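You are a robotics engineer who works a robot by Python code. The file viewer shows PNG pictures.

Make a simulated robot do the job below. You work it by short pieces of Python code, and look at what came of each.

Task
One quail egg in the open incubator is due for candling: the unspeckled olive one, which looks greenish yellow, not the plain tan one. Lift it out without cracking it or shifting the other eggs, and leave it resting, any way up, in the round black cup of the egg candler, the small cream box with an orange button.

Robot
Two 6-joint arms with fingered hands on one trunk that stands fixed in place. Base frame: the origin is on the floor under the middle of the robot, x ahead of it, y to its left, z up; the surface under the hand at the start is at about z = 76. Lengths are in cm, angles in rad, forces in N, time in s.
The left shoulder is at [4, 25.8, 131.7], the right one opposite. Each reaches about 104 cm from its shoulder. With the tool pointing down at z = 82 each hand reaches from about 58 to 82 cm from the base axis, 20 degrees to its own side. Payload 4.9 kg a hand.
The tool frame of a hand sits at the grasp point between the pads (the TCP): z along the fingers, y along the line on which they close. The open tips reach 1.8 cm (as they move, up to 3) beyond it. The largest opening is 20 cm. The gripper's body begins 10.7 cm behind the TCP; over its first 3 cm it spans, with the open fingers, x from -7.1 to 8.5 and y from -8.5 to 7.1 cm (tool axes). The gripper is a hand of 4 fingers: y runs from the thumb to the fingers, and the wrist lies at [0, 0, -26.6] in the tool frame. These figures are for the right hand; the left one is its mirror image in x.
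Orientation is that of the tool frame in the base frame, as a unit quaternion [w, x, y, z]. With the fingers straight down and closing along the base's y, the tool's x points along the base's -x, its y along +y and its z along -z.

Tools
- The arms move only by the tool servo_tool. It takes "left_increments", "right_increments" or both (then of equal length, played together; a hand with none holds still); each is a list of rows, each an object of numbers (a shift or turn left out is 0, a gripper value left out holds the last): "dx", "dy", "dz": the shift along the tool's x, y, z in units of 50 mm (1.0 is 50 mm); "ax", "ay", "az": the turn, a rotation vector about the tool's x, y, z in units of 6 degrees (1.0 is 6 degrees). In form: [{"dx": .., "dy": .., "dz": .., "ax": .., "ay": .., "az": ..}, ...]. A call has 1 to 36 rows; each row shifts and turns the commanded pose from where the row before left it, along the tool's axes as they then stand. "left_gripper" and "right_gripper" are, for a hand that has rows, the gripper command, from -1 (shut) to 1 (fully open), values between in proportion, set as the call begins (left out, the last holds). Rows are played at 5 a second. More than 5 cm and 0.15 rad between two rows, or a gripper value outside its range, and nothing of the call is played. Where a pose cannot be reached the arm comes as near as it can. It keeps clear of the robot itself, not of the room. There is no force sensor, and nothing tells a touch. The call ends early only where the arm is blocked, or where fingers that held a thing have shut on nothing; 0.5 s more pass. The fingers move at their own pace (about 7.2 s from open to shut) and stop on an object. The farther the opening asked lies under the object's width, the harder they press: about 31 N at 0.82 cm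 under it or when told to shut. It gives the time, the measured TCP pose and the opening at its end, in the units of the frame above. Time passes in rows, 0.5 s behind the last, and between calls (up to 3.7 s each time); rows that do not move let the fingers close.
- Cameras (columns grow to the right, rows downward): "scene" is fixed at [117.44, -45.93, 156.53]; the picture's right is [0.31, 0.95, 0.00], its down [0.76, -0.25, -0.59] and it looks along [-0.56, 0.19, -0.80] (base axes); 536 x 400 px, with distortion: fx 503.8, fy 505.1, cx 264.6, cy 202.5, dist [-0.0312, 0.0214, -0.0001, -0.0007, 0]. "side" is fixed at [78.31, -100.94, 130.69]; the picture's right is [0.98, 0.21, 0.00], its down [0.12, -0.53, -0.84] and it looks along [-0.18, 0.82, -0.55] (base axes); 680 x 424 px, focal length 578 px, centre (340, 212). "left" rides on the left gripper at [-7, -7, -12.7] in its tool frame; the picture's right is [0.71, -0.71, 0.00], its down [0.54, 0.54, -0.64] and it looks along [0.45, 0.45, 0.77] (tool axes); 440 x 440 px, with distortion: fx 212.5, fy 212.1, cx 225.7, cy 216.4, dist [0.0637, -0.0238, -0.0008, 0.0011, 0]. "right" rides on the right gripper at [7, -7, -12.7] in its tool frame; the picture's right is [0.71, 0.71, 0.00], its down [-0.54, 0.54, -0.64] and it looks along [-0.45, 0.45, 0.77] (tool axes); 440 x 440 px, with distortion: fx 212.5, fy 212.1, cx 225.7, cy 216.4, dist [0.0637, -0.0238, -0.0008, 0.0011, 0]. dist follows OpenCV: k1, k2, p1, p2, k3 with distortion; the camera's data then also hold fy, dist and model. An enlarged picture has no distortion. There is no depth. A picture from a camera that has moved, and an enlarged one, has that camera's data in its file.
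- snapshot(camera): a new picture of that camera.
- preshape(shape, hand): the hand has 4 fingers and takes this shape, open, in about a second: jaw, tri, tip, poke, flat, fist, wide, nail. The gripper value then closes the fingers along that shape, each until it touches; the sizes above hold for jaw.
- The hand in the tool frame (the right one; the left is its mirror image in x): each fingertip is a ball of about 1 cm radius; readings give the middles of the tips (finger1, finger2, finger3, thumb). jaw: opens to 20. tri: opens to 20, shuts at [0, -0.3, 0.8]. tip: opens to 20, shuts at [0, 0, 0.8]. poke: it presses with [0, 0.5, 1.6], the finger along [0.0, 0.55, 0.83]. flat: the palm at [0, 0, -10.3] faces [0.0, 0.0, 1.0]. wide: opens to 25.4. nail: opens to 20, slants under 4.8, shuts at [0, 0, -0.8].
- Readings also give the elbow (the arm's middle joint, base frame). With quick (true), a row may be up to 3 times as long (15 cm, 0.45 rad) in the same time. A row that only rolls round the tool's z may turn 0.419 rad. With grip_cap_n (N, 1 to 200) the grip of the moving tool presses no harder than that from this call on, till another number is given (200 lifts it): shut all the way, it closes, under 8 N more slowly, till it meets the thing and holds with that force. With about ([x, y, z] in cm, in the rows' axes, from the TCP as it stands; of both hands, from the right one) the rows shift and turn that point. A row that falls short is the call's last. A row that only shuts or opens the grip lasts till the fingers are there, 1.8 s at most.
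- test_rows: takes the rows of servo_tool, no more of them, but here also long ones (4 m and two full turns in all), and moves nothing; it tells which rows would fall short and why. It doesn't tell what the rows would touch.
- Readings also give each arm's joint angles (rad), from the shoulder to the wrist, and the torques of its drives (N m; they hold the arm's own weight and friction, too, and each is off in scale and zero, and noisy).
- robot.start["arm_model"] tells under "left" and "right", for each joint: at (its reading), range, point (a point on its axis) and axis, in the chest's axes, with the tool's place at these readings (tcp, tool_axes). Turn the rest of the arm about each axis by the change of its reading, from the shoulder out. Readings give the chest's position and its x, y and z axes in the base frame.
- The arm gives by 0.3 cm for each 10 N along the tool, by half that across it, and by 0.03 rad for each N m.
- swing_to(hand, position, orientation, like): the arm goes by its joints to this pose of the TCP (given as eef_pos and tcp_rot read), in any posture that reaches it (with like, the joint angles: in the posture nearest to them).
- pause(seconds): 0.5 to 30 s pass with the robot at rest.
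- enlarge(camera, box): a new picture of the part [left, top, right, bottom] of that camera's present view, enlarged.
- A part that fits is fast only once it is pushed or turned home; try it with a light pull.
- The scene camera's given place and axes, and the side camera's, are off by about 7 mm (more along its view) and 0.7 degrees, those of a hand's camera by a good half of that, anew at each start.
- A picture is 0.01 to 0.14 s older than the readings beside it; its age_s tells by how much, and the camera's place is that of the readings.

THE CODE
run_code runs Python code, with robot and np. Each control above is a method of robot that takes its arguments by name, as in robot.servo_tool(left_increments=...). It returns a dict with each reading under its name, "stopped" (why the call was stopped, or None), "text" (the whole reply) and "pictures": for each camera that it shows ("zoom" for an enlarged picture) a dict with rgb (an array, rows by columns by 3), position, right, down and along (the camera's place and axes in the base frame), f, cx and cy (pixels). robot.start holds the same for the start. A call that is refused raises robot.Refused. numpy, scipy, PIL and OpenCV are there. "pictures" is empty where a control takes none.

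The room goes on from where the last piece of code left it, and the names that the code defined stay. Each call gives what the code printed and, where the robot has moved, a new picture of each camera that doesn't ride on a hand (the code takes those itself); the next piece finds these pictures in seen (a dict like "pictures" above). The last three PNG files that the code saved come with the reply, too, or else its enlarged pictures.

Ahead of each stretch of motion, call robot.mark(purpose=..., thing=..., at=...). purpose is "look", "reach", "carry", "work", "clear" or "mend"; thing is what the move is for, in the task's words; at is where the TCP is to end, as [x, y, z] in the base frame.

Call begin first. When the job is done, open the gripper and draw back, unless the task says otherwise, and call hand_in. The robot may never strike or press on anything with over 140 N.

Request:
begin()

```text
The code runs in /workdir/runs/start0.
time: 0.0
left_eef_pos: [73.7, 2.33, 98.83]
left_tcp_rot: [0.0, 0.232, 0.973, 0.0]
left_finger_gap: 19.96
left_shape: jaw
left_fingertips: [[-11.02, -0.02, 0.82], [-0.05, 10.99, 0.8], [10.95, -0.04, 0.83], [0.08, -10.95, 0.79]]
left_joint angles: [1.054, -0.353, 0.0, 0.782, 0.703, -2.361, 2.244]
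left_joint torques: [24.35, -1.03, -1.66, 15.38, -0.14, 0.0, 0.19]
left_elbow: [36.14, 12.75, 117.22]
right_eef_pos: [48.66, -55.41, 100.43]
right_tcp_rot: [0.0, 0.232, 0.973, 0.0]
right_finger_gap: 19.98
right_shape: jaw
right_fingertips: [[10.91, -0.01, 0.78], [0.04, 10.89, 0.73], [-10.88, -0.02, 0.78], [-0.01, -10.93, 0.9]]
right_joint angles: [-0.405, 1.993, 0.0, 1.777, -1.597, 1.283, 1.892]
right_joint torques: [15.78, 19.48, -2.63, -3.39, -0.02, -0.08, 0.01]
right_elbow: [13.44, -59.79, 144.24]
chest position: [0.03, -0.04, 131.61]
chest axes: [[1.0, 0.0, 0.0], [0.0, 1.0, 0.0], [0.0, 0.0, 1.0]]
at 0 s; pictures: scene, side
```

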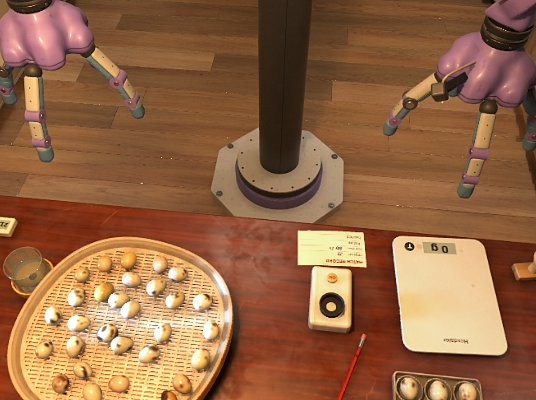

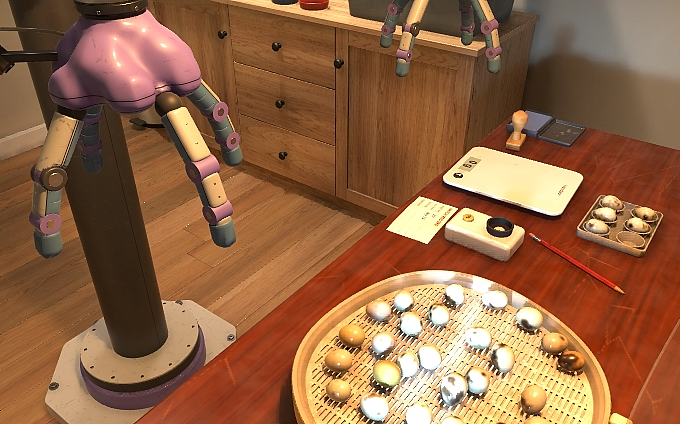

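```python
import cv2
from PIL import Image
print(robot.start.keys())
print(robot.start['arm_model'])
a=robot.enlarge(camera='scene',box=[0,220,240,400])
b=robot.enlarge(camera='side',box=[290,224,610,424])
c=robot.enlarge(camera='scene',box=[60,255,160,330])
for n,p in (('a',a),('b',b),('c',c)):
    z=p['pictures']['zoom']; print({k:(v if k!='rgb' else v.shape) for k,v in z.items()})
    Image.fromarray(z['rgb']).save(n+'.png')
```

```text
dict_keys(['stopped', 'text', 'time', 'left_eef_pos', 'left_tcp_rot', 'left_finger_gap', 'left_shape', 'left_fingertips', 'left_joint angles', 'left_joint torques', 'left_elbow', 'right_eef_pos', 'right_tcp_rot', 'right_finger_gap', 'right_shape', 'right_fingertips', 'right_joint angles', 'right_joint torques', 'right_elbow', 'chest position', 'chest axes', 'pictures', 'arm_model'])
{'left': {'at': [1.054, -0.35308, 0.0, 0.78121, 0.70407, -2.36178, 2.24484], 'range': [[-1.15192, 2.96706], [-0.40143, 2.56563], [0.0, 0.0], [0.03491, 2.51327], [-2.86234, 2.86234], [-2.86234, 2.86234], [-3.00197, 3.00197]], 'point': [[4.0, 18.17, 0.0], [4.0, 25.81, 0.0], [13.13, 21.94, -5.19], [36.06, 12.91, -14.45], [48.6, 8.99, -13.94], [73.68, 2.35, -6.28], [73.68, 2.35, -11.78]], 'axis': [[0.0, -1.0, 0.0], [0.494, 0.0, 0.8694], [0.0, 0.0, 0.0], [-0.3006, -0.9383, 0.1708], [-0.9272, 0.2455, -0.283], [-0.7875, -0.3602, 0.5002], [0.0, 0.0, 1.0]], 'slides': [False, False, False, False, False, False, False], 'tcp': [73.68, 2.35, -32.85], 'tool_axes': [[-0.8926, 0.4509, 0.0], [0.4509, 0.8926, 0.0], [0.0, 0.0, -1.0]]}, 'right': {'at': [-0.40509, 1.99282, 0.0, 1.77587, -1.59715, 1.28369, 1.89211], 'range': [[-1.15192, 2.96706], [-0.40143, 2.56563], [0.0, 0.0], [0.03491, 2.51327], [-2.86234, 2.86234], [-2.86234, 2.86234], [-3.00197, 3.00197]], 'point': [[4.0,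 -18.17, 0.0], [4.0, -25.81, 0.0], [5.81, -36.03, 4.21], [13.03, -59.86, 12.75], [25.2, -60.42, 7.81], [48.65, -55.39, -4.7], [48.65, -55.39, -10.2]], 'axis': [[0.0, -1.0, 0.0], [-0.9191, 0.0, 0.3941], [0.0, 0.0, 0.0], [0.3595, 0.4095, 0.8385], [0.8669, 0.1858, -0.4625], [0.1266, 0.8567, -0.5], [0.0, 0.0002, -1.0]], 'slides': [False, False, False, False, False, False, False], 'tcp': [48.65, -55.38, -31.27], 'tool_axes': [[-0.8925, 0.4511, 0.0001], [0.4511, 0.8925, 0.0002], [0.0, 0.0002, -1.0]]}}
{'position': array([117.44, -45.93, 156.53]), 'right': array([0.3135, 0.9496, 0.    ]), 'down': array([ 0.7641, -0.2523, -0.5937]), 'along': array([-0.5638,  0.1862, -0.8047]), 'f': 1099.2, 'cx': 585.8, 'cy': -38.1, 'age_s': 0.068, 'rgb': (396, 536, 3)}
{'position': array([  78.31, -100.94,  130.69]), 'right': array([0.9771, 0.2129, 0.    ]), 'down': array([ 0.1162, -0.5331, -0.8381]), 'along': array([-0.1784,  0.8188, -0.5456]), 'f': 1225.1, 'cx': 106.8, 'cy': -25.4, 'age_s': 0.078, 'rgb': (424, 680, 3)}
{'position': array([117.44, -45.93, 156.53]), 'right': array([0.3135, 0.9496, 0.    ]), 'down': array([ 0.7641, -0.2523, -0.5937]), 'along': array([-0.5638,  0.1862, -0.8047]), 'f': 2640.8, 'cx': 1081.4, 'cy': -274.9, 'age_s': 0.068, 'rgb': (396, 536, 3)}
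at 0 s; pictures: a.png, b.png, c.png
```

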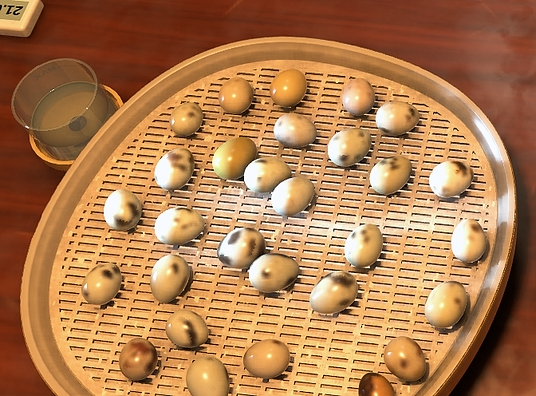

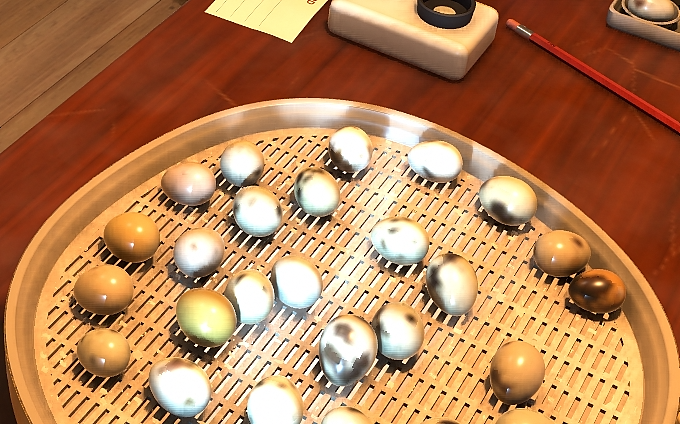

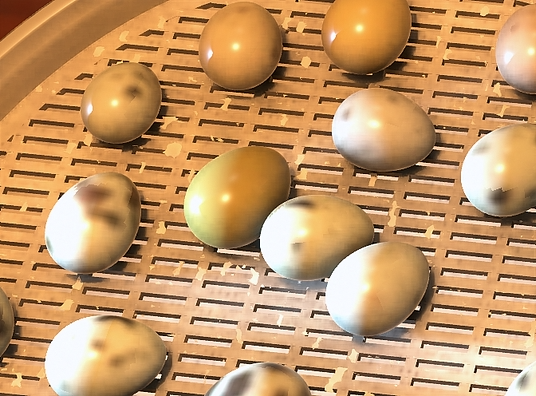

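```python
Z={}
def zoom(n,cam,box):
    z=robot.enlarge(camera=cam,box=box)['pictures']['zoom']; Z[n]=z
    Image.fromarray(z['rgb']).save(n+'.png'); return z
Z['a']=a['pictures']['zoom'];Z['b']=b['pictures']['zoom'];Z['c']=c['pictures']['zoom']
zoom('d','side',[335,335,455,410])
zoom('e','scene',[40,330,140,400])
r=robot.snapshot(camera='right'); print({k:(v if k!='rgb' else v.shape) for k,v in r['pictures']['right'].items()})
Z['r0']=r['pictures']['right']
Image.fromarray(r['pictures']['right']['rgb']).resize((880,880),Image.LANCZOS).save('r0.png')
print({k:(v if k!='rgb' else v.shape) for k,v in robot.start['pictures']['scene'].items()})
```

```text
{'position': array([ 39.41, -58.39, 113.26]), 'right': array([-0.313 ,  0.9497, -0.0019]), 'down': array([0.7266, 0.2407, 0.6436]), 'along': array([ 0.6117,  0.2001, -0.7654]), 'f': 212.5, 'cx': 225.7, 'cy': 216.4, 'fy': 212.1, 'dist': array([ 0.0637, -0.0238, -0.0008,  0.0011,  0.    ]), 'model': 'radial', 'age_s': 0.046, 'rgb': (440, 440, 3)}
{'position': array([117.44, -45.93, 156.53]), 'right': array([0.3135, 0.9496, 0.    ]), 'down': array([ 0.7641, -0.2523, -0.5937]), 'along': array([-0.5638,  0.1862, -0.8047]), 'f': 503.8, 'cx': 264.6, 'cy': 202.5, 'fy': 505.1, 'dist': array([-0.0312,  0.0214, -0.0001, -0.0007,  0.    ]), 'model': 'radial', 'age_s': 0.068, 'rgb': (400, 536, 3)}
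at 0 s; pictures: d.png, e.png, r0.png
```

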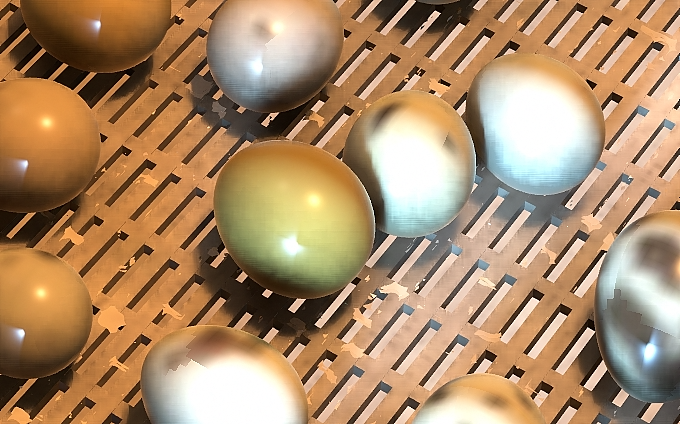

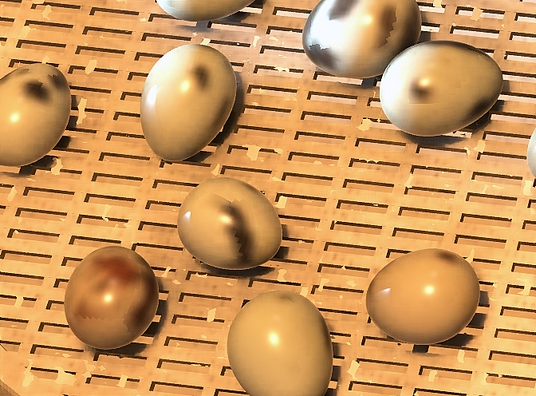

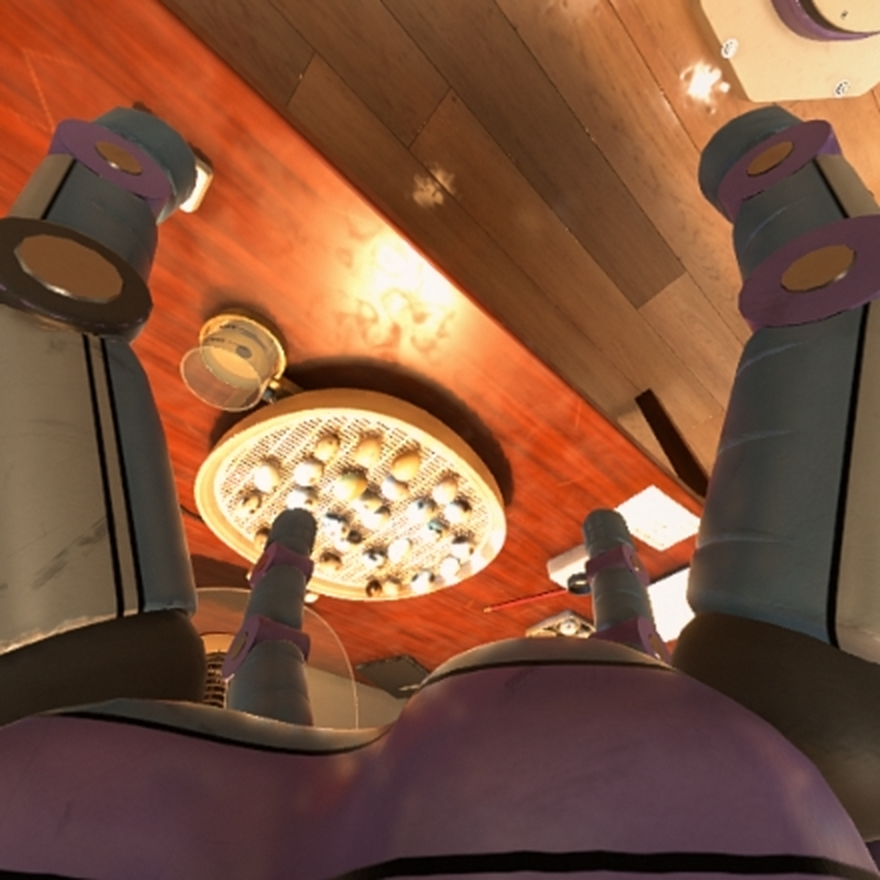

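```python
zoom('f','scene',[285,262,380,337])
zoom('g','side',[430,195,545,267])
r=robot.snapshot(camera='left'); Z['l0']=r['pictures']['left']
Image.fromarray(r['pictures']['left']['rgb']).resize((880,880),Image.LANCZOS).save('l0.png')
```

```text
at 0 s; pictures: f.png, g.png, l0.png
```

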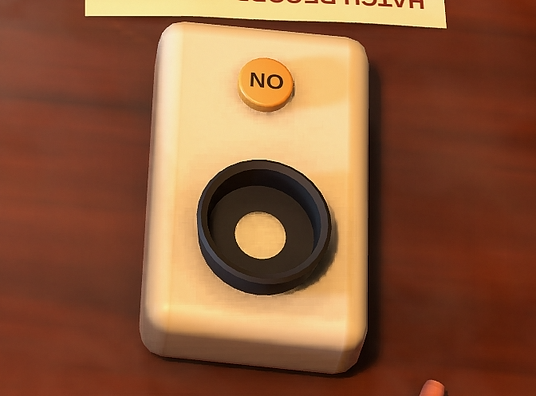

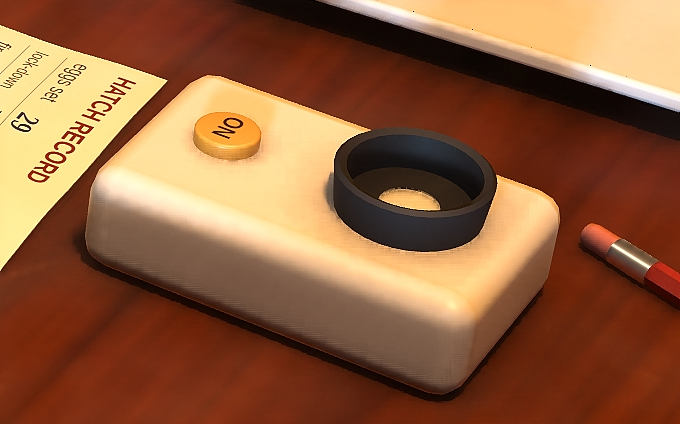

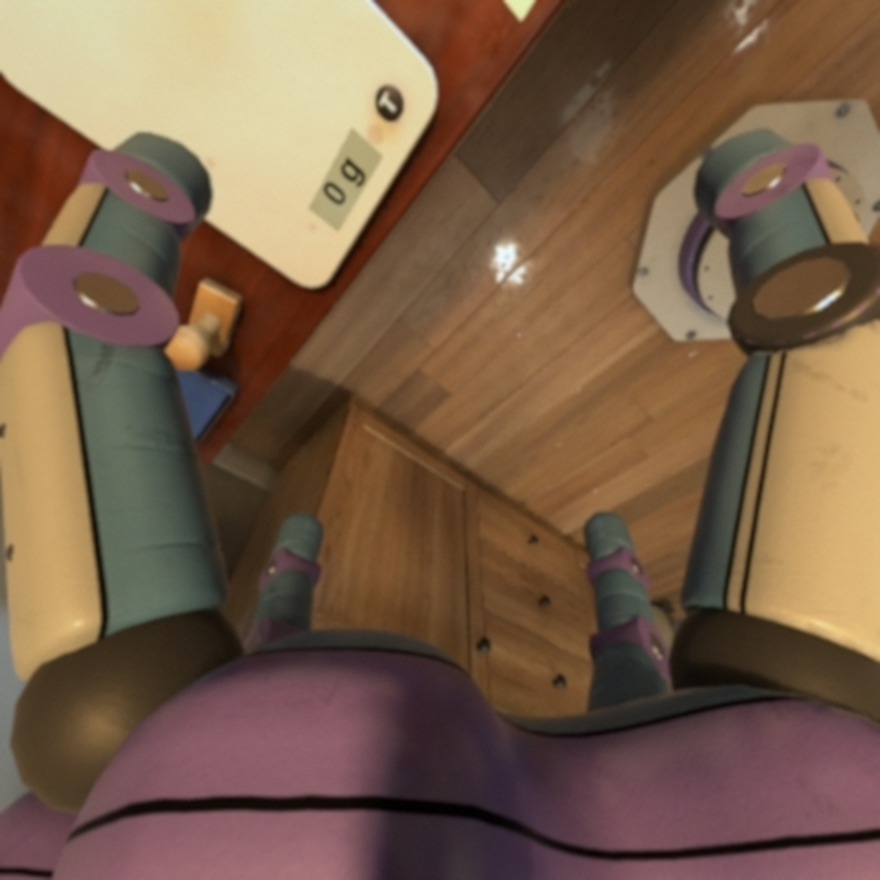

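```python
def ray(p,u,v):
    if 'dist' in p:
        K=np.array([[p['f'],0,p['cx']],[0,p.get('fy',p['f']),p['cy']],[0,0,1.]])
        x,y=cv2.undistortPoints(np.array([[[u,v]]],float),K,np.array(p['dist'],float))[0,0]
    else:
        x=(u-p['cx'])/p['f']; y=(v-p['cy'])/p['f']
    d=np.array(p['along'])+x*np.array(p['right'])+y*np.array(p['down'])
    return np.array(p['position'],float),d/np.linalg.norm(d)
def tri(*obs):
    A=np.zeros((3,3));b=np.zeros(3);rs=[]
    for p,u,v in obs:
        if isinstance(p,str):p=Z[p]
        o,d=ray(p,u,v);M=np.eye(3)-np.outer(d,d);A+=M;b+=M@o;rs.append((o,M))
    X=np.linalg.solve(A,b)
    return X.round(2),[round(float(np.linalg.norm(M@(X-o))),2) for o,M in rs]
def atz(p,u,v,z):
    if isinstance(p,str):p=Z[p]
    o,d=ray(p,u,v); return (o+d*(z-o[2])/d[2]).round(2)
def proj(p,X):
    if isinstance(p,str):p=Z[p]
    X=np.atleast_2d(X)-np.array(p['position'])
    c=np.stack([X@p['right'],X@p['down'],X@p['along']],1)
    K=np.array([[p['f'],0,p['cx']],[0,p.get('fy',p['f']),p['cy']],[0,0,1.]])
    return cv2.projectPoints(c,np.zeros(3),np.zeros(3),K,np.array(p.get('dist',np.zeros(5)),float))[0][:,0]
E={'olive':(('c',238,197),('d',294,219)),'w1':(('c',317,237),('d',409,163)),'w2':(('c',378,289),('d',536,124)),'pink':(('c',384,130),('d',275,42)),
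'br':(('c',93,222),('b',180,387)),'s':(('c',121,104),('b',103,351)),'tan':(('c',241,46),('b',104,289)),'tan2':(('a',288,87),('b',132,237))}
for k,o in E.items(): print(k,tri(*o))
print('cup',tri(('f',264,221),('g',415,171)),'lens',tri(('f',260,235),('g',409,206)),'button',tri(('f',266,81),('g',227,130)))
zoom('h','right',[140,205,220,285])
```

```text
olive (array([ 74.45, -58.97,  82.79]), [0.27, 0.27])
w1 (array([ 76.4 , -56.91,  82.52]), [0.28, 0.28])
w2 (array([ 78.69, -55.41,  82.54]), [0.28, 0.28])
pink (array([ 73.41, -54.37,  82.56]), [0.29, 0.29])
br (array([ 73.85, -63.31,  82.68]), [0.27, 0.27])
s (array([ 69.9 , -62.06,  82.66]), [0.34, 0.34])
tan (array([ 69.07, -58.2 ,  82.72]), [0.3, 0.3])
tan2 (array([ 69.7, -54.3,  82.8]), [0.23, 0.23])
cup (array([ 86.96, -24.25,  80.68]), [0.28, 0.28]) lens (array([ 86.95, -24.26,  79.59]), [0.26, 0.26]) button (array([ 82.14, -22.07,  79.88]), [0.25, 0.25])
at 0 s; pictures: h.png
```

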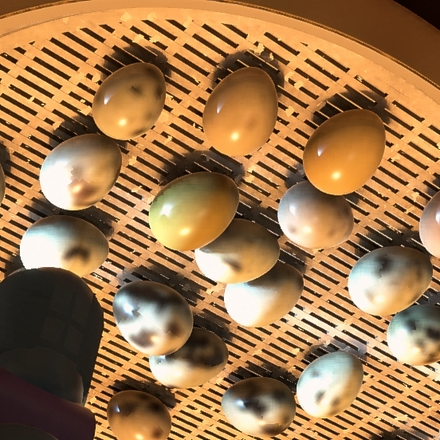

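```python
zoom('c2','scene',[62,258,152,325])
zoom('d2','side',[335,328,449,399])
for n in ('c2','d2','h'):
    im=Image.fromarray(Z[n]['rgb']); im.resize((im.width*2,im.height*2),Image.LANCZOS).save(n+'_x2.png')
```

```text
at 0 s; pictures: c2_x2.png, d2_x2.png, h_x2.png
```

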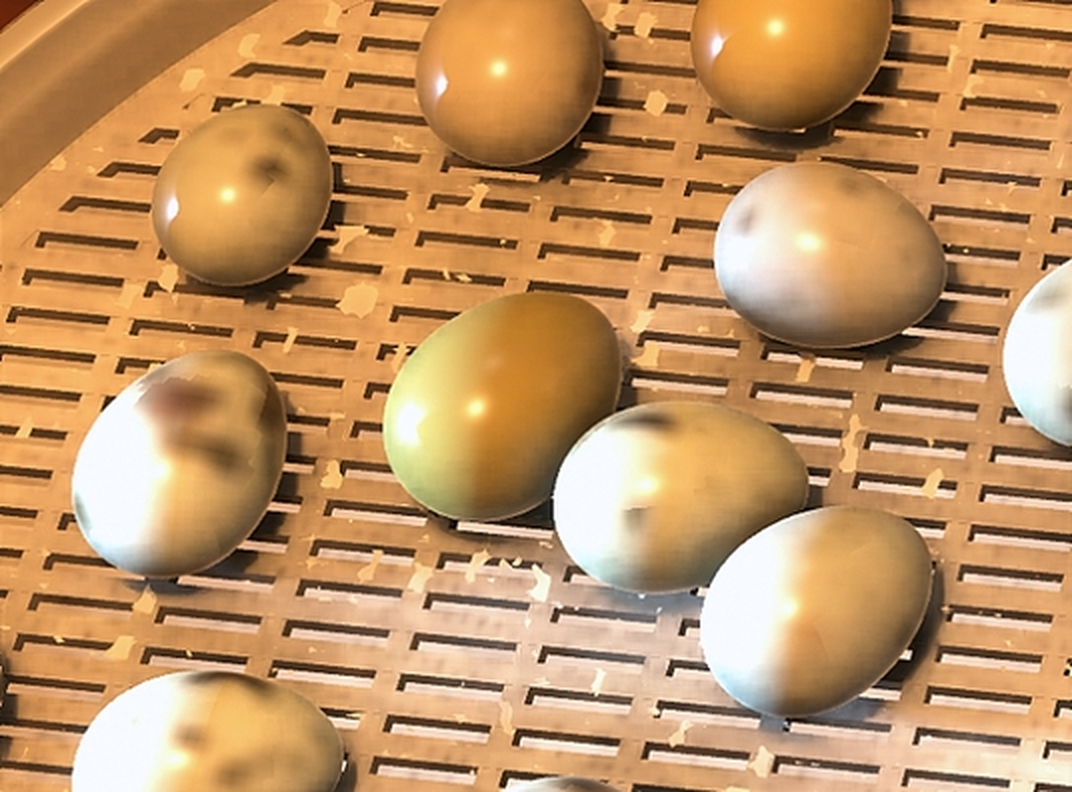

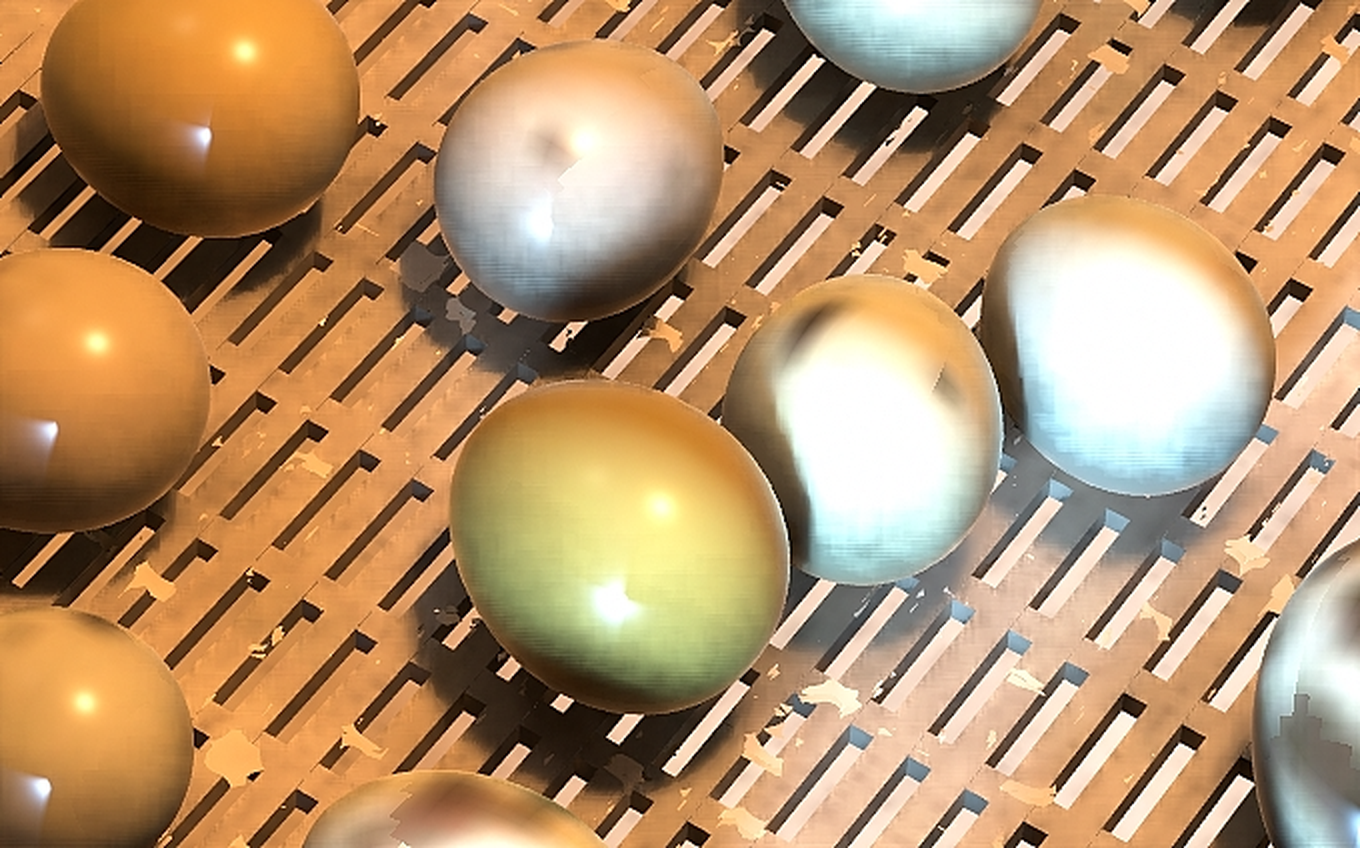

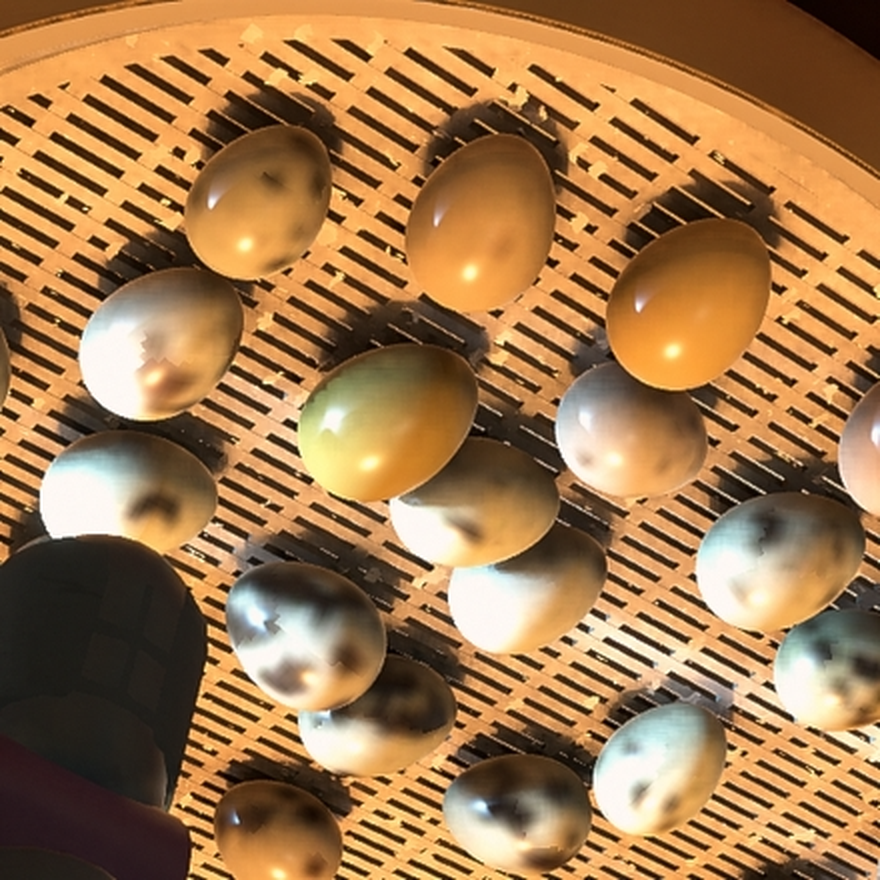

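```python
from scipy.optimize import least_squares
from scipy.spatial.transform import Rotation as Rot
from scipy.spatial import ConvexHull
C={
'olive':{'c2':[(384,425),(392,385),(420,345),(470,308),(540,292),(590,305),(615,335),(622,370),(615,405),(545,505),(480,521),(430,508),(397,473)],
 'd2':[(450,510),(462,450),(500,405),(580,380),(660,390),(730,435),(775,500),(790,570),(775,635),(730,688),(650,714),(570,695),(500,640),(462,575)],
 'h':[(299,430),(315,385),(360,354),(415,343),(460,357),(478,395),(470,435),(440,472),(400,496),(365,501),(320,480)]},
'w1':{'c2':[(553,505),(565,455),(610,415),(680,400),(750,413),(795,450),(808,490),(670,594),(610,580),(568,548)],
 'd2':[(724,405),(745,345),(800,292),(865,274),(930,290),(980,350),(1003,430),(990,500),(940,562),(865,585),(810,574)],
 'h':[(390,515),(410,550),(460,567),(515,557),(550,528),(559,495),(540,460),(490,438)]},
'w2':{'c2':[(700,625),(715,575),(770,525),(845,505),(905,522),(932,570),(920,630),(870,690),(795,716),(735,697),(707,660)],
 'd2':[(982,310),(1000,245),(1050,205),(1105,195),(1190,215),(1250,275),(1276,360),(1255,435),(1205,482),(1145,496),(1070,477),(1020,432)],
 'h':[(448,600),(462,635),(505,654),(560,640),(598,603),(607,570),(590,538)]},
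'pink':{'c2':[(714,255),(730,203),(770,170),(820,161),(885,180),(930,220),(946,268),(930,307),(880,340),(820,348),(760,333),(725,297)],
 'd2':[(435,185),(455,115),(510,62),(600,40),(680,62),(718,115),(723,160),(700,235),(650,295),(570,321),(500,303),(452,255)],
 'h':[(556,425),(570,385),(600,364),(708,440),(690,480),(640,497),(590,483),(565,458)]},
'br':{'c2':[(72,485),(90,428),(150,372),(220,350),(265,367),(287,420),(275,485),(235,547),(160,578),(105,560),(80,525)],
 'd2':[(310,840),(360,785),(440,769),(520,785),(590,838)],
 'h':[(80,360),(95,315),(135,280),(185,267),(228,282),(244,320),(230,370),(195,405),(150,420),(100,402)]},
's':{'c2':[(152,212),(167,160),(210,117),(265,103),(310,122),(332,175),(320,230),(285,270),(235,287),(185,272),(160,243)],
 'd2':[(10,615),(60,607),(130,630),(178,685),(194,750),(175,820)],
 'h':[(185,215),(200,172),(240,137),(290,125),(322,143),(332,190),(317,235),(285,268),(245,280),(202,260)]},
'tan':{'c2':[(416,75),(430,20),(590,15),(604,60),(590,115),(555,153),(505,167),(450,150),(425,117)],
 'd2':[(10,253),(65,248),(140,272),(192,325),(211,395),(190,465),(130,517),(55,534)],
 'h':[(406,240),(420,190),(460,148),(505,134),(540,152),(556,210),(545,260),(515,298),(472,312),(425,290)]},
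'tan2':{'c2':[(691,45),(710,97),(780,131),(850,105),(885,55),(893,15)],
 'd2':[(41,85),(55,25),(335,20),(360,100),(340,175),(290,222),(220,238),(140,218),(70,160)],
 'h':[(606,315),(622,268),(670,230),(725,219),(760,237),(772,280),(755,335),(720,375),(675,390),(625,368)]},
'w3':{'c2':[(72,765),(90,720),(140,682),(205,670),(280,683),(328,720),(344,765)],
 'h':[(40,500),(58,460),(120,431),(180,443),(210,472),(217,500),(200,532),(170,550)]},
}
camof={'c2':0,'d2':1,'h':2,'a':0,'c':0,'e':0,'f':0,'b':1,'d':1,'g':1}
def corr(p,q):
    R=Rot.from_rotvec(q[3:]).as_matrix(); o=dict(p)
    o['position']=np.array(p['position'])+q[:3]
    for k in('right','down','along'):o[k]=R@np.array(p[k])
    return o
th,ph=np.meshgrid(np.linspace(0,np.pi,33),np.linspace(0,2*np.pi,48,endpoint=False));th=th.ravel();ph=ph.ravel()
def eggpts(e):
    x,y,z,yaw,pit,A,B,k=e
    t=np.cos(th);r=B*np.sin(th)*(1-k*t)
    P=np.stack([A*t,r*np.cos(ph),r*np.sin(ph)],1)
    return Rot.from_euler('ZY',[yaw,pit]).apply(P)+[x,y,z]
def pj(p,X):
    X=X-p['position'];w=X@p['along']
    return np.stack([p['cx']+p['f']*(X@p['right'])/w,p['cy']+p['f']*(X@p['down'])/w],1)
def sil(p,P,pts):
    eq=ConvexHull(pj(p,P)).equations
    return (pts@eq[:,:2].T+eq[:,2]).max(1)
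names=list(C)
init={'olive':(74.45,-59,120),'w1':(76.4,-56.9,85),'w2':(78.7,-55.4,115),'pink':(73.4,-54.4,60),'br':(73.85,-63.3,130),'s':(69.9,-62,140),'tan':(69,-58.2,160),'tan2':(69.7,-54.3,150),'w3':(78.2,-63.8,80)}
x0=np.concatenate([np.zeros(18)]+[[init[n][0],init[n][1],82.6,np.radians(init[n][2]),0,1.7,1.3,0.1] for n in names])
def res(x):
    out=[]
    cams={n:corr(Z[n],x[6*camof[n]:6*camof[n]+6]) for n in('c2','d2','h')}
    for i,n in enumerate(names):
        e=x[18+8*i:26+8*i];P=eggpts(e)
        for v,pts in C[n].items(): out.append(sil(cams[v],P,(np.array(pts)+.5)/2-.5)/0.7)
        out.append([e[4]/0.2,(e[7]-0.1)/0.05])
    s=np.array([.45]*3+[.007]*3)
    out+= [x[:6]/s,x[6:12]/s,x[12:18]/(s*.55)]
    return np.concatenate(out)
sol=least_squares(res,x0,x_scale='jac',max_nfev=40);X=sol.x
print(np.sqrt(np.mean(sol.fun**2)));print(X[:18].reshape(3,6).round(4))
EG={n:X[18+8*i:26+8*i].copy() for i,n in enumerate(names)}
for n,e in EG.items(): print(n,e[:3].round(2),np.degrees(e[3:5]).round(1),e[5:].round(2),'floor',round(e[2]-e[6],2))
cov=np.linalg.inv(sol.jac.T@sol.jac);print(np.sqrt(np.diag(cov))[18:26])
def plan(EG,tips=(),fn='plan.png'):
    S=55;im=np.full((900,900,3),255,np.uint8);c=EG['olive'][:2]
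    f=lambda P:np.stack([450+S*(P[:,0]-c[0]),450-S*(P[:,1]-c[1])],1)
    for g in range(-8,9):
        cv2.line(im,(450+S*g,0),(450+S*g,900),(225,225,225),1);cv2.line(im,(0,450+S*g),(900,450+S*g),(225,225,225),1)
    for n,e in EG.items():
        q=f(eggpts(e));h=q[ConvexHull(q).vertices].astype(np.int32)
        cv2.polylines(im,[h],True,(0,150,0) if n=='olive' else (0,0,0),2);cv2.putText(im,n,tuple(f(e[None,:2])[0].astype(int).tolist()),0,.6,(0,0,0))
    for t in tips: cv2.circle(im,tuple(f(np.array([t]))[0].astype(int).tolist()),S,(255,0,0),1)
    Image.fromarray(im).save(fn)
e=EG['olive'];u=np.array([np.cos(e[3]),np.sin(e[3])])
plan(EG,[e[:2]+u*(e[5]+1.3),e[:2]-u*(e[5]+1.3)])
```

```text
0.7555138568367749
[[-1.690e-02  2.596e-01 -2.224e-01  6.700e-03  5.400e-03 -2.200e-03]
 [ 6.590e-02  8.800e-02  4.857e-01 -2.700e-03 -9.000e-04  1.200e-03]
 [-1.480e-02 -1.052e-01 -7.970e-02  1.300e-03 -2.000e-04 -1.600e-03]]
olive [ 74.14 -58.18  82.54] [135.7  15.8] [1.79 1.38 0.11] floor 81.16
w1 [ 76.19 -56.17  82.36] [87.8 17.8] [1.68 1.29 0.1 ] floor 81.08
w2 [ 78.43 -54.65  82.38] [119.7  18. ] [1.63 1.3  0.09] floor 81.08
pink [ 73.21 -53.63  82.37] [61.9  9.5] [1.6  1.26 0.12] floor 81.11
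br [ 73.55 -62.54  82.35] [145.2   9.4] [1.67 1.27 0.09] floor 81.09
s [ 69.5  -61.3   82.25] [157.8  24. ] [1.49 1.14 0.13] floor 81.11
tan [ 68.64 -57.46  82.4 ] [172.5  17.1] [1.68 1.26 0.13] floor 81.13
tan2 [ 69.35 -53.48  82.47] [152.2  20.5] [1.73 1.34 0.11] floor 81.13
w3 [ 78.17 -62.7   82.36] [81.3 19.5] [1.69 1.26 0.07] floor 81.1
[0.24157026 0.23782788 0.31139576 0.01219897 0.01625687 0.01290958
 0.00847139 0.01386691]
at 0 s; pictures: plan.png
```

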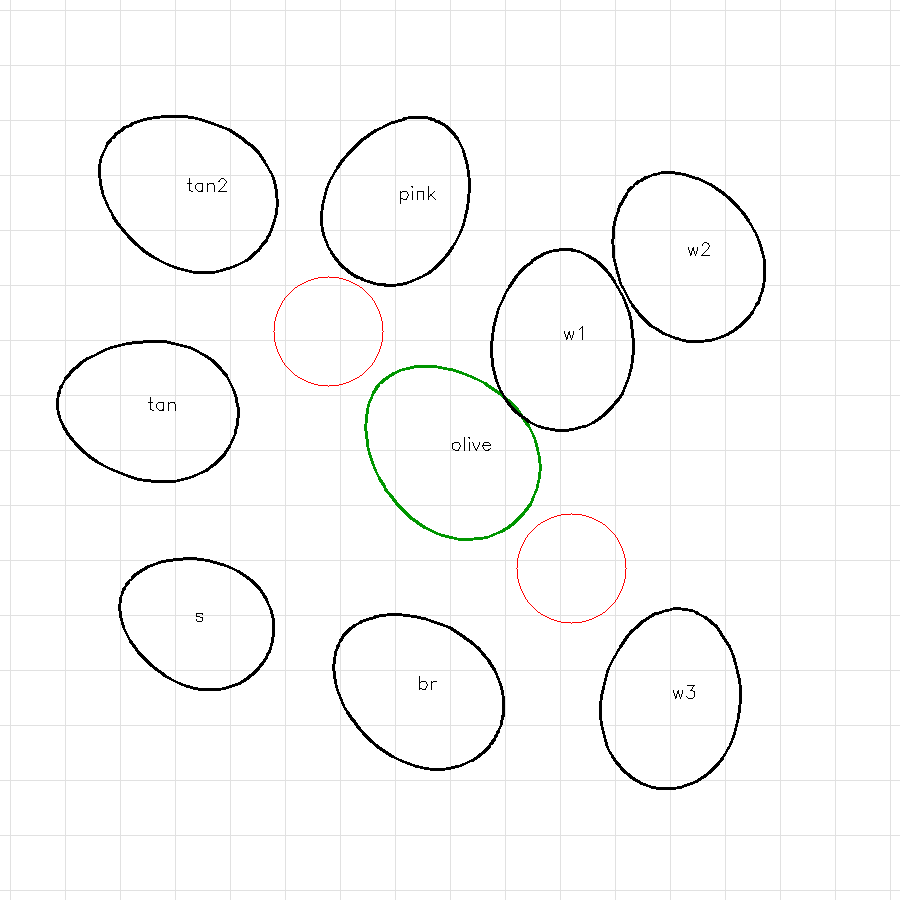

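```python
Q={'scene':X[:6].copy(),'side':X[6:12].copy(),'r0':X[12:18].copy()}
zoom('i','scene',[0,225,110,307])
zoom('j','right',[80,145,180,245])
zoom('k','right',[85,150,265,330])
for n in ('i','j','k'):
    im=Image.fromarray(Z[n]['rgb']); im.resize((im.width*2,im.height*2),Image.LANCZOS).save(n+'_x2.png')
```

```text
at 0 s; pictures: i_x2.png, j_x2.png, k_x2.png
```

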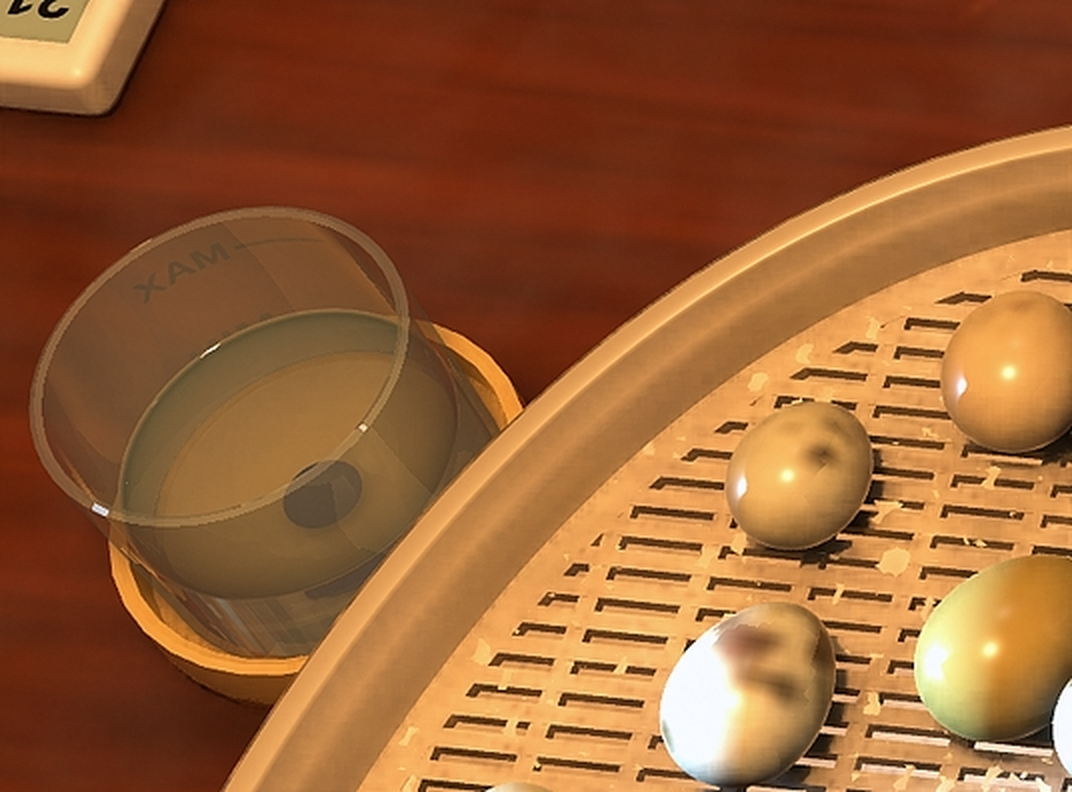

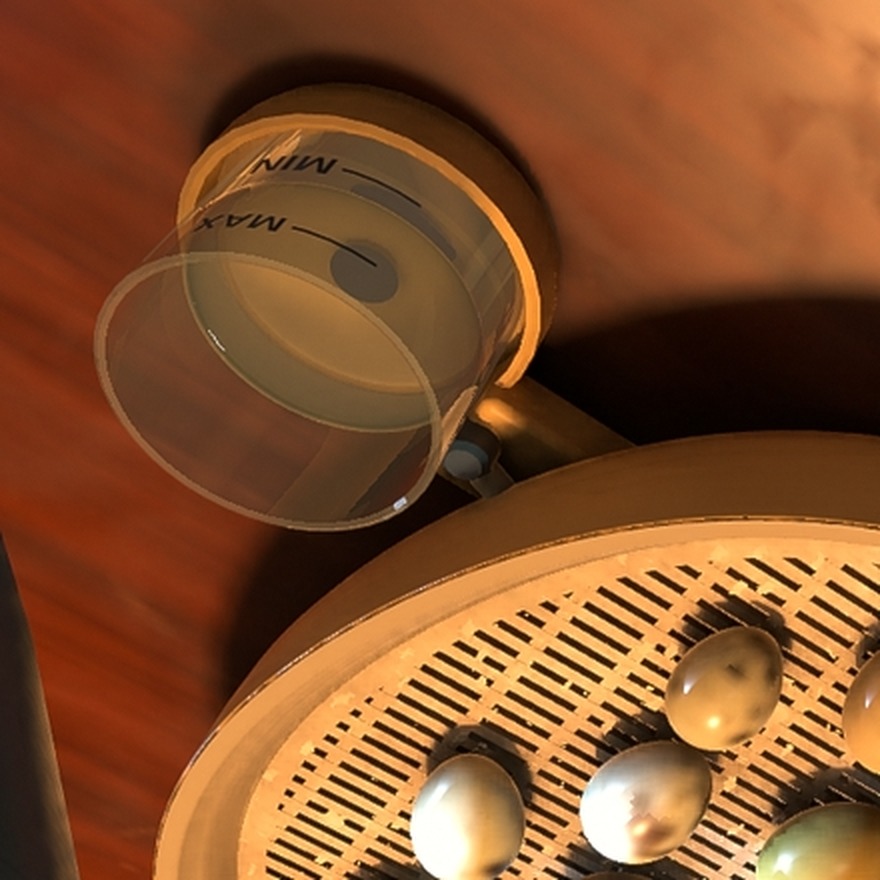

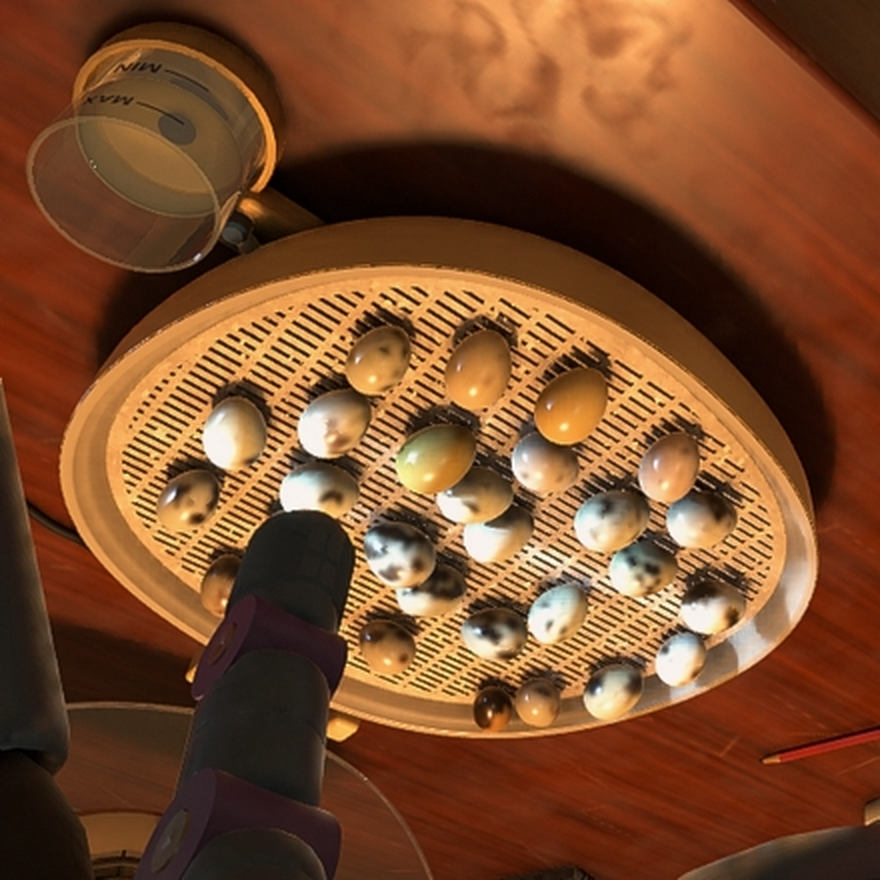

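```python
camof.update(i=0,j=2,k=2,r0=2)
def cc(n): return corr(Z[n],X[6*camof[n]:6*camof[n]+6])
aa=np.linspace(0,2*np.pi,120,endpoint=False)
def circ(c): return np.stack([c[0]+c[3]*np.cos(aa),c[1]+c[3]*np.sin(aa),c[2]+0*aa],1)
def fitc(obs,c0,s=2):
    r=least_squares(lambda c:np.concatenate([sil(cc(v),circ(c),(np.array(p)+.5)/s-.5) for v,p in obs.items()]),c0)
    return r.x.round(2),np.sqrt(np.mean(r.fun**2)).round(2)
tank=fitc({'i':[(29,410),(60,315),(160,233),(275,206),(370,237),(411,320),(370,430),(280,497),(160,527),(70,495)],'j':[(94,350),(120,280),(210,252),(330,280),(420,360),(442,440),(410,505),(325,532),(200,495),(120,420)]},[66,-72,85,3.5]);print('tank',tank)
cup=fitc({'f':[(197,222),(215,180),(265,159),(312,177),(331,220),(315,262),(262,285),(215,265)],'g':[(333,165),(355,138),(405,127),(465,142),(497,180),(480,205),(425,217),(360,200)]},[87,-24,80.5,2.2],1);print('cup',cup)
print('lens',tri((cc('f'),260,235),(cc('g'),409,206)),'button',tri((cc('f'),266,81),(cc('g'),227,130)))
# orthophotos
def ortho(p,z,c=(78,-55),S=18,N=900):
    u,v=np.meshgrid(np.arange(N),np.arange(N));P=np.stack([c[0]+(u.ravel()-N/2)/S,c[1]-(v.ravel()-N/2)/S,z+0*u.ravel()],1)
    q=pj(p,P).reshape(N,N,2).astype(np.float32)
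    return cv2.remap(p['rgb'],q[...,0],q[...,1],cv2.INTER_CUBIC)
o=ortho(cc('a'),82.4)
f=lambda x,y:(int(450+18*(x-78)),int(450-18*(y+55)))
e=EG['olive'];cv2.circle(o,f(*e[:2]),int(14.6*18),(0,0,255),1);cv2.circle(o,f(*tank[0][:2]),int(tank[0][3]*18),(0,255,255),2)
for an in range(40,90,10):
    for sg in(1,-1):
        q=e[:2]+sg*14.6*np.array([np.cos(np.radians(an)),np.sin(np.radians(an))]);cv2.circle(o,f(*q),18,(0,255,0),1);cv2.putText(o,str(an+90),f(*q),0,.4,(0,0,255))
Image.fromarray(o).save('o.png')
# rim height: outer top edge in two views
rimA=[(22,300),(35,225),(70,160),(130,97),(200,55),(280,37),(370,52),(450,95),(505,165)]
rimK=[(95,385),(150,340),(250,290),(350,266),(450,265),(550,290),(650,340),(750,425),(800,500),(817,570)]
for z in (82,82.5,83,83.5,84,84.5):
    P=np.array([atz(cc('a'),u,v,z) for u,v in rimA]+[atz(cc('k'),u/2,v/2,z) for u,v in rimK])
    an=np.arctan2(P[:,1]+54,P[:,0]-80.5)%(2*np.pi);r=np.hypot(P[:,1]+54,P[:,0]-80.5)
    i=np.argsort(an[9:]);from scipy.interpolate import CubicSpline
    print(z,(r[:9]-CubicSpline(an[9:][i],r[9:][i])(an[:9]))[2:8].round(2))
```

```text
tank (array([ 64.38, -70.61,  82.61,   3.2 ]), np.float64(0.63))
cup (array([ 86.81, -23.52,  80.64,   2.1 ]), np.float64(1.96))
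lens (array([ 86.8 , -23.52,  79.55]), [0.03, 0.03]) button (array([ 81.96, -21.3 ,  79.82]), [0.03, 0.03])
82 [ 0.82  0.64  0.36  0.51  0.1  -0.44]
82.5 [ 0.29 -0.01 -0.39 -0.21 -0.43 -0.7 ]
83 [-0.21 -0.66 -1.16 -0.93 -0.93 -0.93]
83.5 [-0.67 -1.3  -1.92 -1.64 -1.43 -1.11]
84 [-1.14 -1.91 -2.68 -2.35 -1.91 -1.26]
84.5 [-1.55 -2.52 -3.44 -3.04 -2.36 -1.35]
at 0 s; pictures: o.png
```

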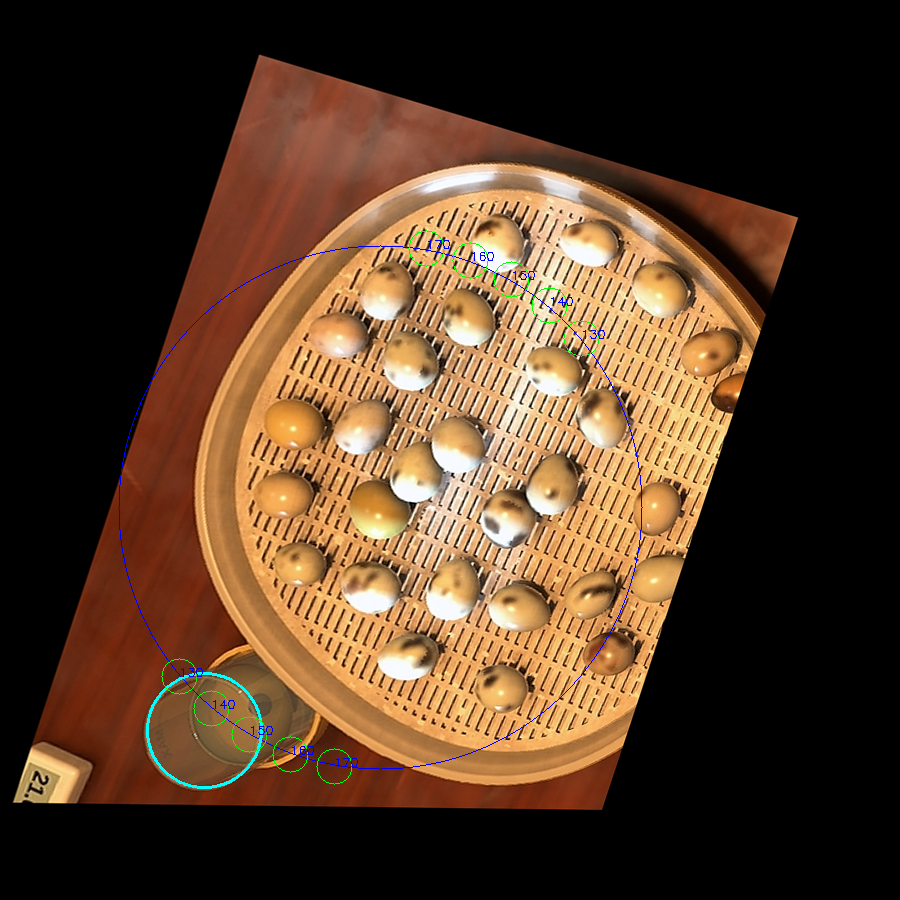

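```python
def q2R(q): return Rot.from_quat([q[1],q[2],q[3],q[0]]).as_matrix()
def ori(yaw,tilt,tdir):
    y=np.array([np.cos(np.radians(yaw)),np.sin(np.radians(yaw)),0]);z=np.array([0,0,-1.]);R=np.stack([np.cross(y,z),y,z],1)
    d=np.array([np.cos(np.radians(tdir)),np.sin(np.radians(tdir)),0]);ax=np.cross(z,d)
    return Rot.from_rotvec(ax*np.radians(tilt)).as_matrix()@R
def rows(p,R,poses):
    out=[]
    for p1,R1 in poses:
        d=R.T@(np.array(p1)-p)/5;a=Rot.from_matrix(R.T@R1).as_rotvec()/np.radians(6)
        out.append(dict(zip(('dx','dy','dz','ax','ay','az'),map(float,[*d,*a]))));p=np.array(p1,float);R=R1
    return out
def slerp(R0,R1,s): return R0@Rot.from_rotvec(s*Rot.from_matrix(R0.T@R1).as_rotvec()).as_matrix()
ease=lambda n:[(1-np.cos(np.pi*(i+1)/n))/2 for i in range(n)]
def line(p0,R0,p1,R1,n): return [(np.array(p0)+(np.array(p1)-p0)*s,slerp(R0,R1,s)) for s in ease(n)]
p0=np.array(robot.start['right_eef_pos']);R0=q2R(robot.start['right_tcp_rot'])
for tilt in (6,8,10):
    Rg=ori(147,tilt,-27);pg=EG['olive'][:3]+[0,0,.2]-1.5*Rg[:,2]
    t=robot.test_rows(right_increments=rows(p0,R0,[(pg+[0,0,6],Rg),(pg,Rg)]));print(tilt,t['text'])
for tilt in (19,21,23,25):
    Rc=ori(92,tilt,2);pc=np.array([86.8,-23.5,81.3])-1.5*Rc[:,2]
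    t=robot.test_rows(right_increments=rows(p0,R0,[(pg+[0,0,6],Rg),(pg,Rg),(pg+[0,0,7],Rg),(pc+[0,0,7],Rc),(pc,Rc)]));print('cup',tilt,t['text'])
print(t.keys())
S0=corr(robot.start['pictures']['scene'],Q['scene'])
print([atz(S0,u,v,76) for u,v in((100,204),(250,218),(380,229),(520,240))])
print('paper corner',tri((cc('f'),446,27),(cc('g'),167,80)))
```

```text
6 right hand would fall short: row 1, 2 (row 1: joint 2 at its end (1 is at the shoulder); short by 10.2 cm and 0.541 rad; another posture of the arm reaches the last pose)
right fingertips at the last pose, as now bent (base frame): [[68.1, -67.3, 83.3], [65.0, -52.2, 82.3], [80.0, -49.0, 83.5], [83.2, -64.1, 84.6]]
8 right hand would fall short: row 1, 2 (row 1: joint 2 at its end (1 is at the shoulder); short by 9.9 cm and 0.524 rad; another posture of the arm reaches the last pose)
right fingertips at the last pose, as now bent (base frame): [[68.1, -67.3, 83.2], [65.0, -52.2, 81.9], [80.0, -49.0, 83.6], [83.2, -64.1, 84.9]]
10 right hand would fall short: row 1, 2 (row 1: joint 2 at its end (1 is at the shoulder); short by 9.7 cm and 0.506 rad; another posture of the arm reaches the last pose)
right fingertips at the last pose, as now bent (base frame): [[68.1, -67.2, 83.2], [65.0, -52.2, 81.5], [79.9, -48.9, 83.6], [83.1, -64.0, 85.3]]
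cup 19 right hand would fall short: row 1, 2, 3, 4, 5 (row 1: joint 2 at its end (1 is at the shoulder); short by 9.7 cm and 0.506 rad; another posture of the arm reaches the last pose)
right fingertips at the last pose, as now bent (base frame): [[76.3, -23.8, 78.4], [86.2, -12.6, 81.9], [96.9, -23.1, 85.5], [86.9, -34.5, 81.9]]
cup 21 right hand would fall short: row 1, 2, 3, 4, 5 (row 1: joint 2 at its end (1 is at the shoulder); short by 9.7 cm and 0.506 rad; another posture of the arm reaches the last pose)
right fingertips at the last pose, as now bent (base frame): [[76.4, -23.8, 78.0], [86.2, -12.6, 81.9], [96.7, -23.1, 85.8], [86.9, -34.5, 81.9]]
cup 23 right hand would fall short: row 1, 2, 3, 4, 5 (row 1: joint 2 at its end (1 is at the shoulder); short by 9.7 cm and 0.506 rad; another posture of the arm reaches the last pose)
right fingertips at the last pose, as now bent (base frame): [[76.5, -23.8, 77.7], [86.1, -12.6, 81.9], [96.5, -23.1, 86.2], [86.9, -34.5, 81.9]]
cup 25 right hand would fall short: row 1, 2, 3, 4, 5 (row 1: joint 2 at its end (1 is at the shoulder); short by 9.7 cm and 0.506 rad; another posture of the arm reaches the last pose)
right fingertips at the last pose, as now bent (base frame): [[76.6, -23.8, 77.3], [86.1, -12.6, 81.9], [96.4, -23.1, 86.5], [86.9, -34.5, 81.9]]
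dict_keys(['stopped', 'text', 'right hand would fall short', 'right fingertips at the last pose, as now bent (base frame)', 'pictures'])
[array([ 50.6 , -57.53,  76.  ]), array([ 63.15, -30.21,  76.  ]), array([73.42, -7.25, 76.  ]), array([84.13, 17.11, 76.  ])]
paper corner (array([ 80.36, -13.46,  76.29]), [0.05, 0.05])
at 0 s; pictures: scene, side
```

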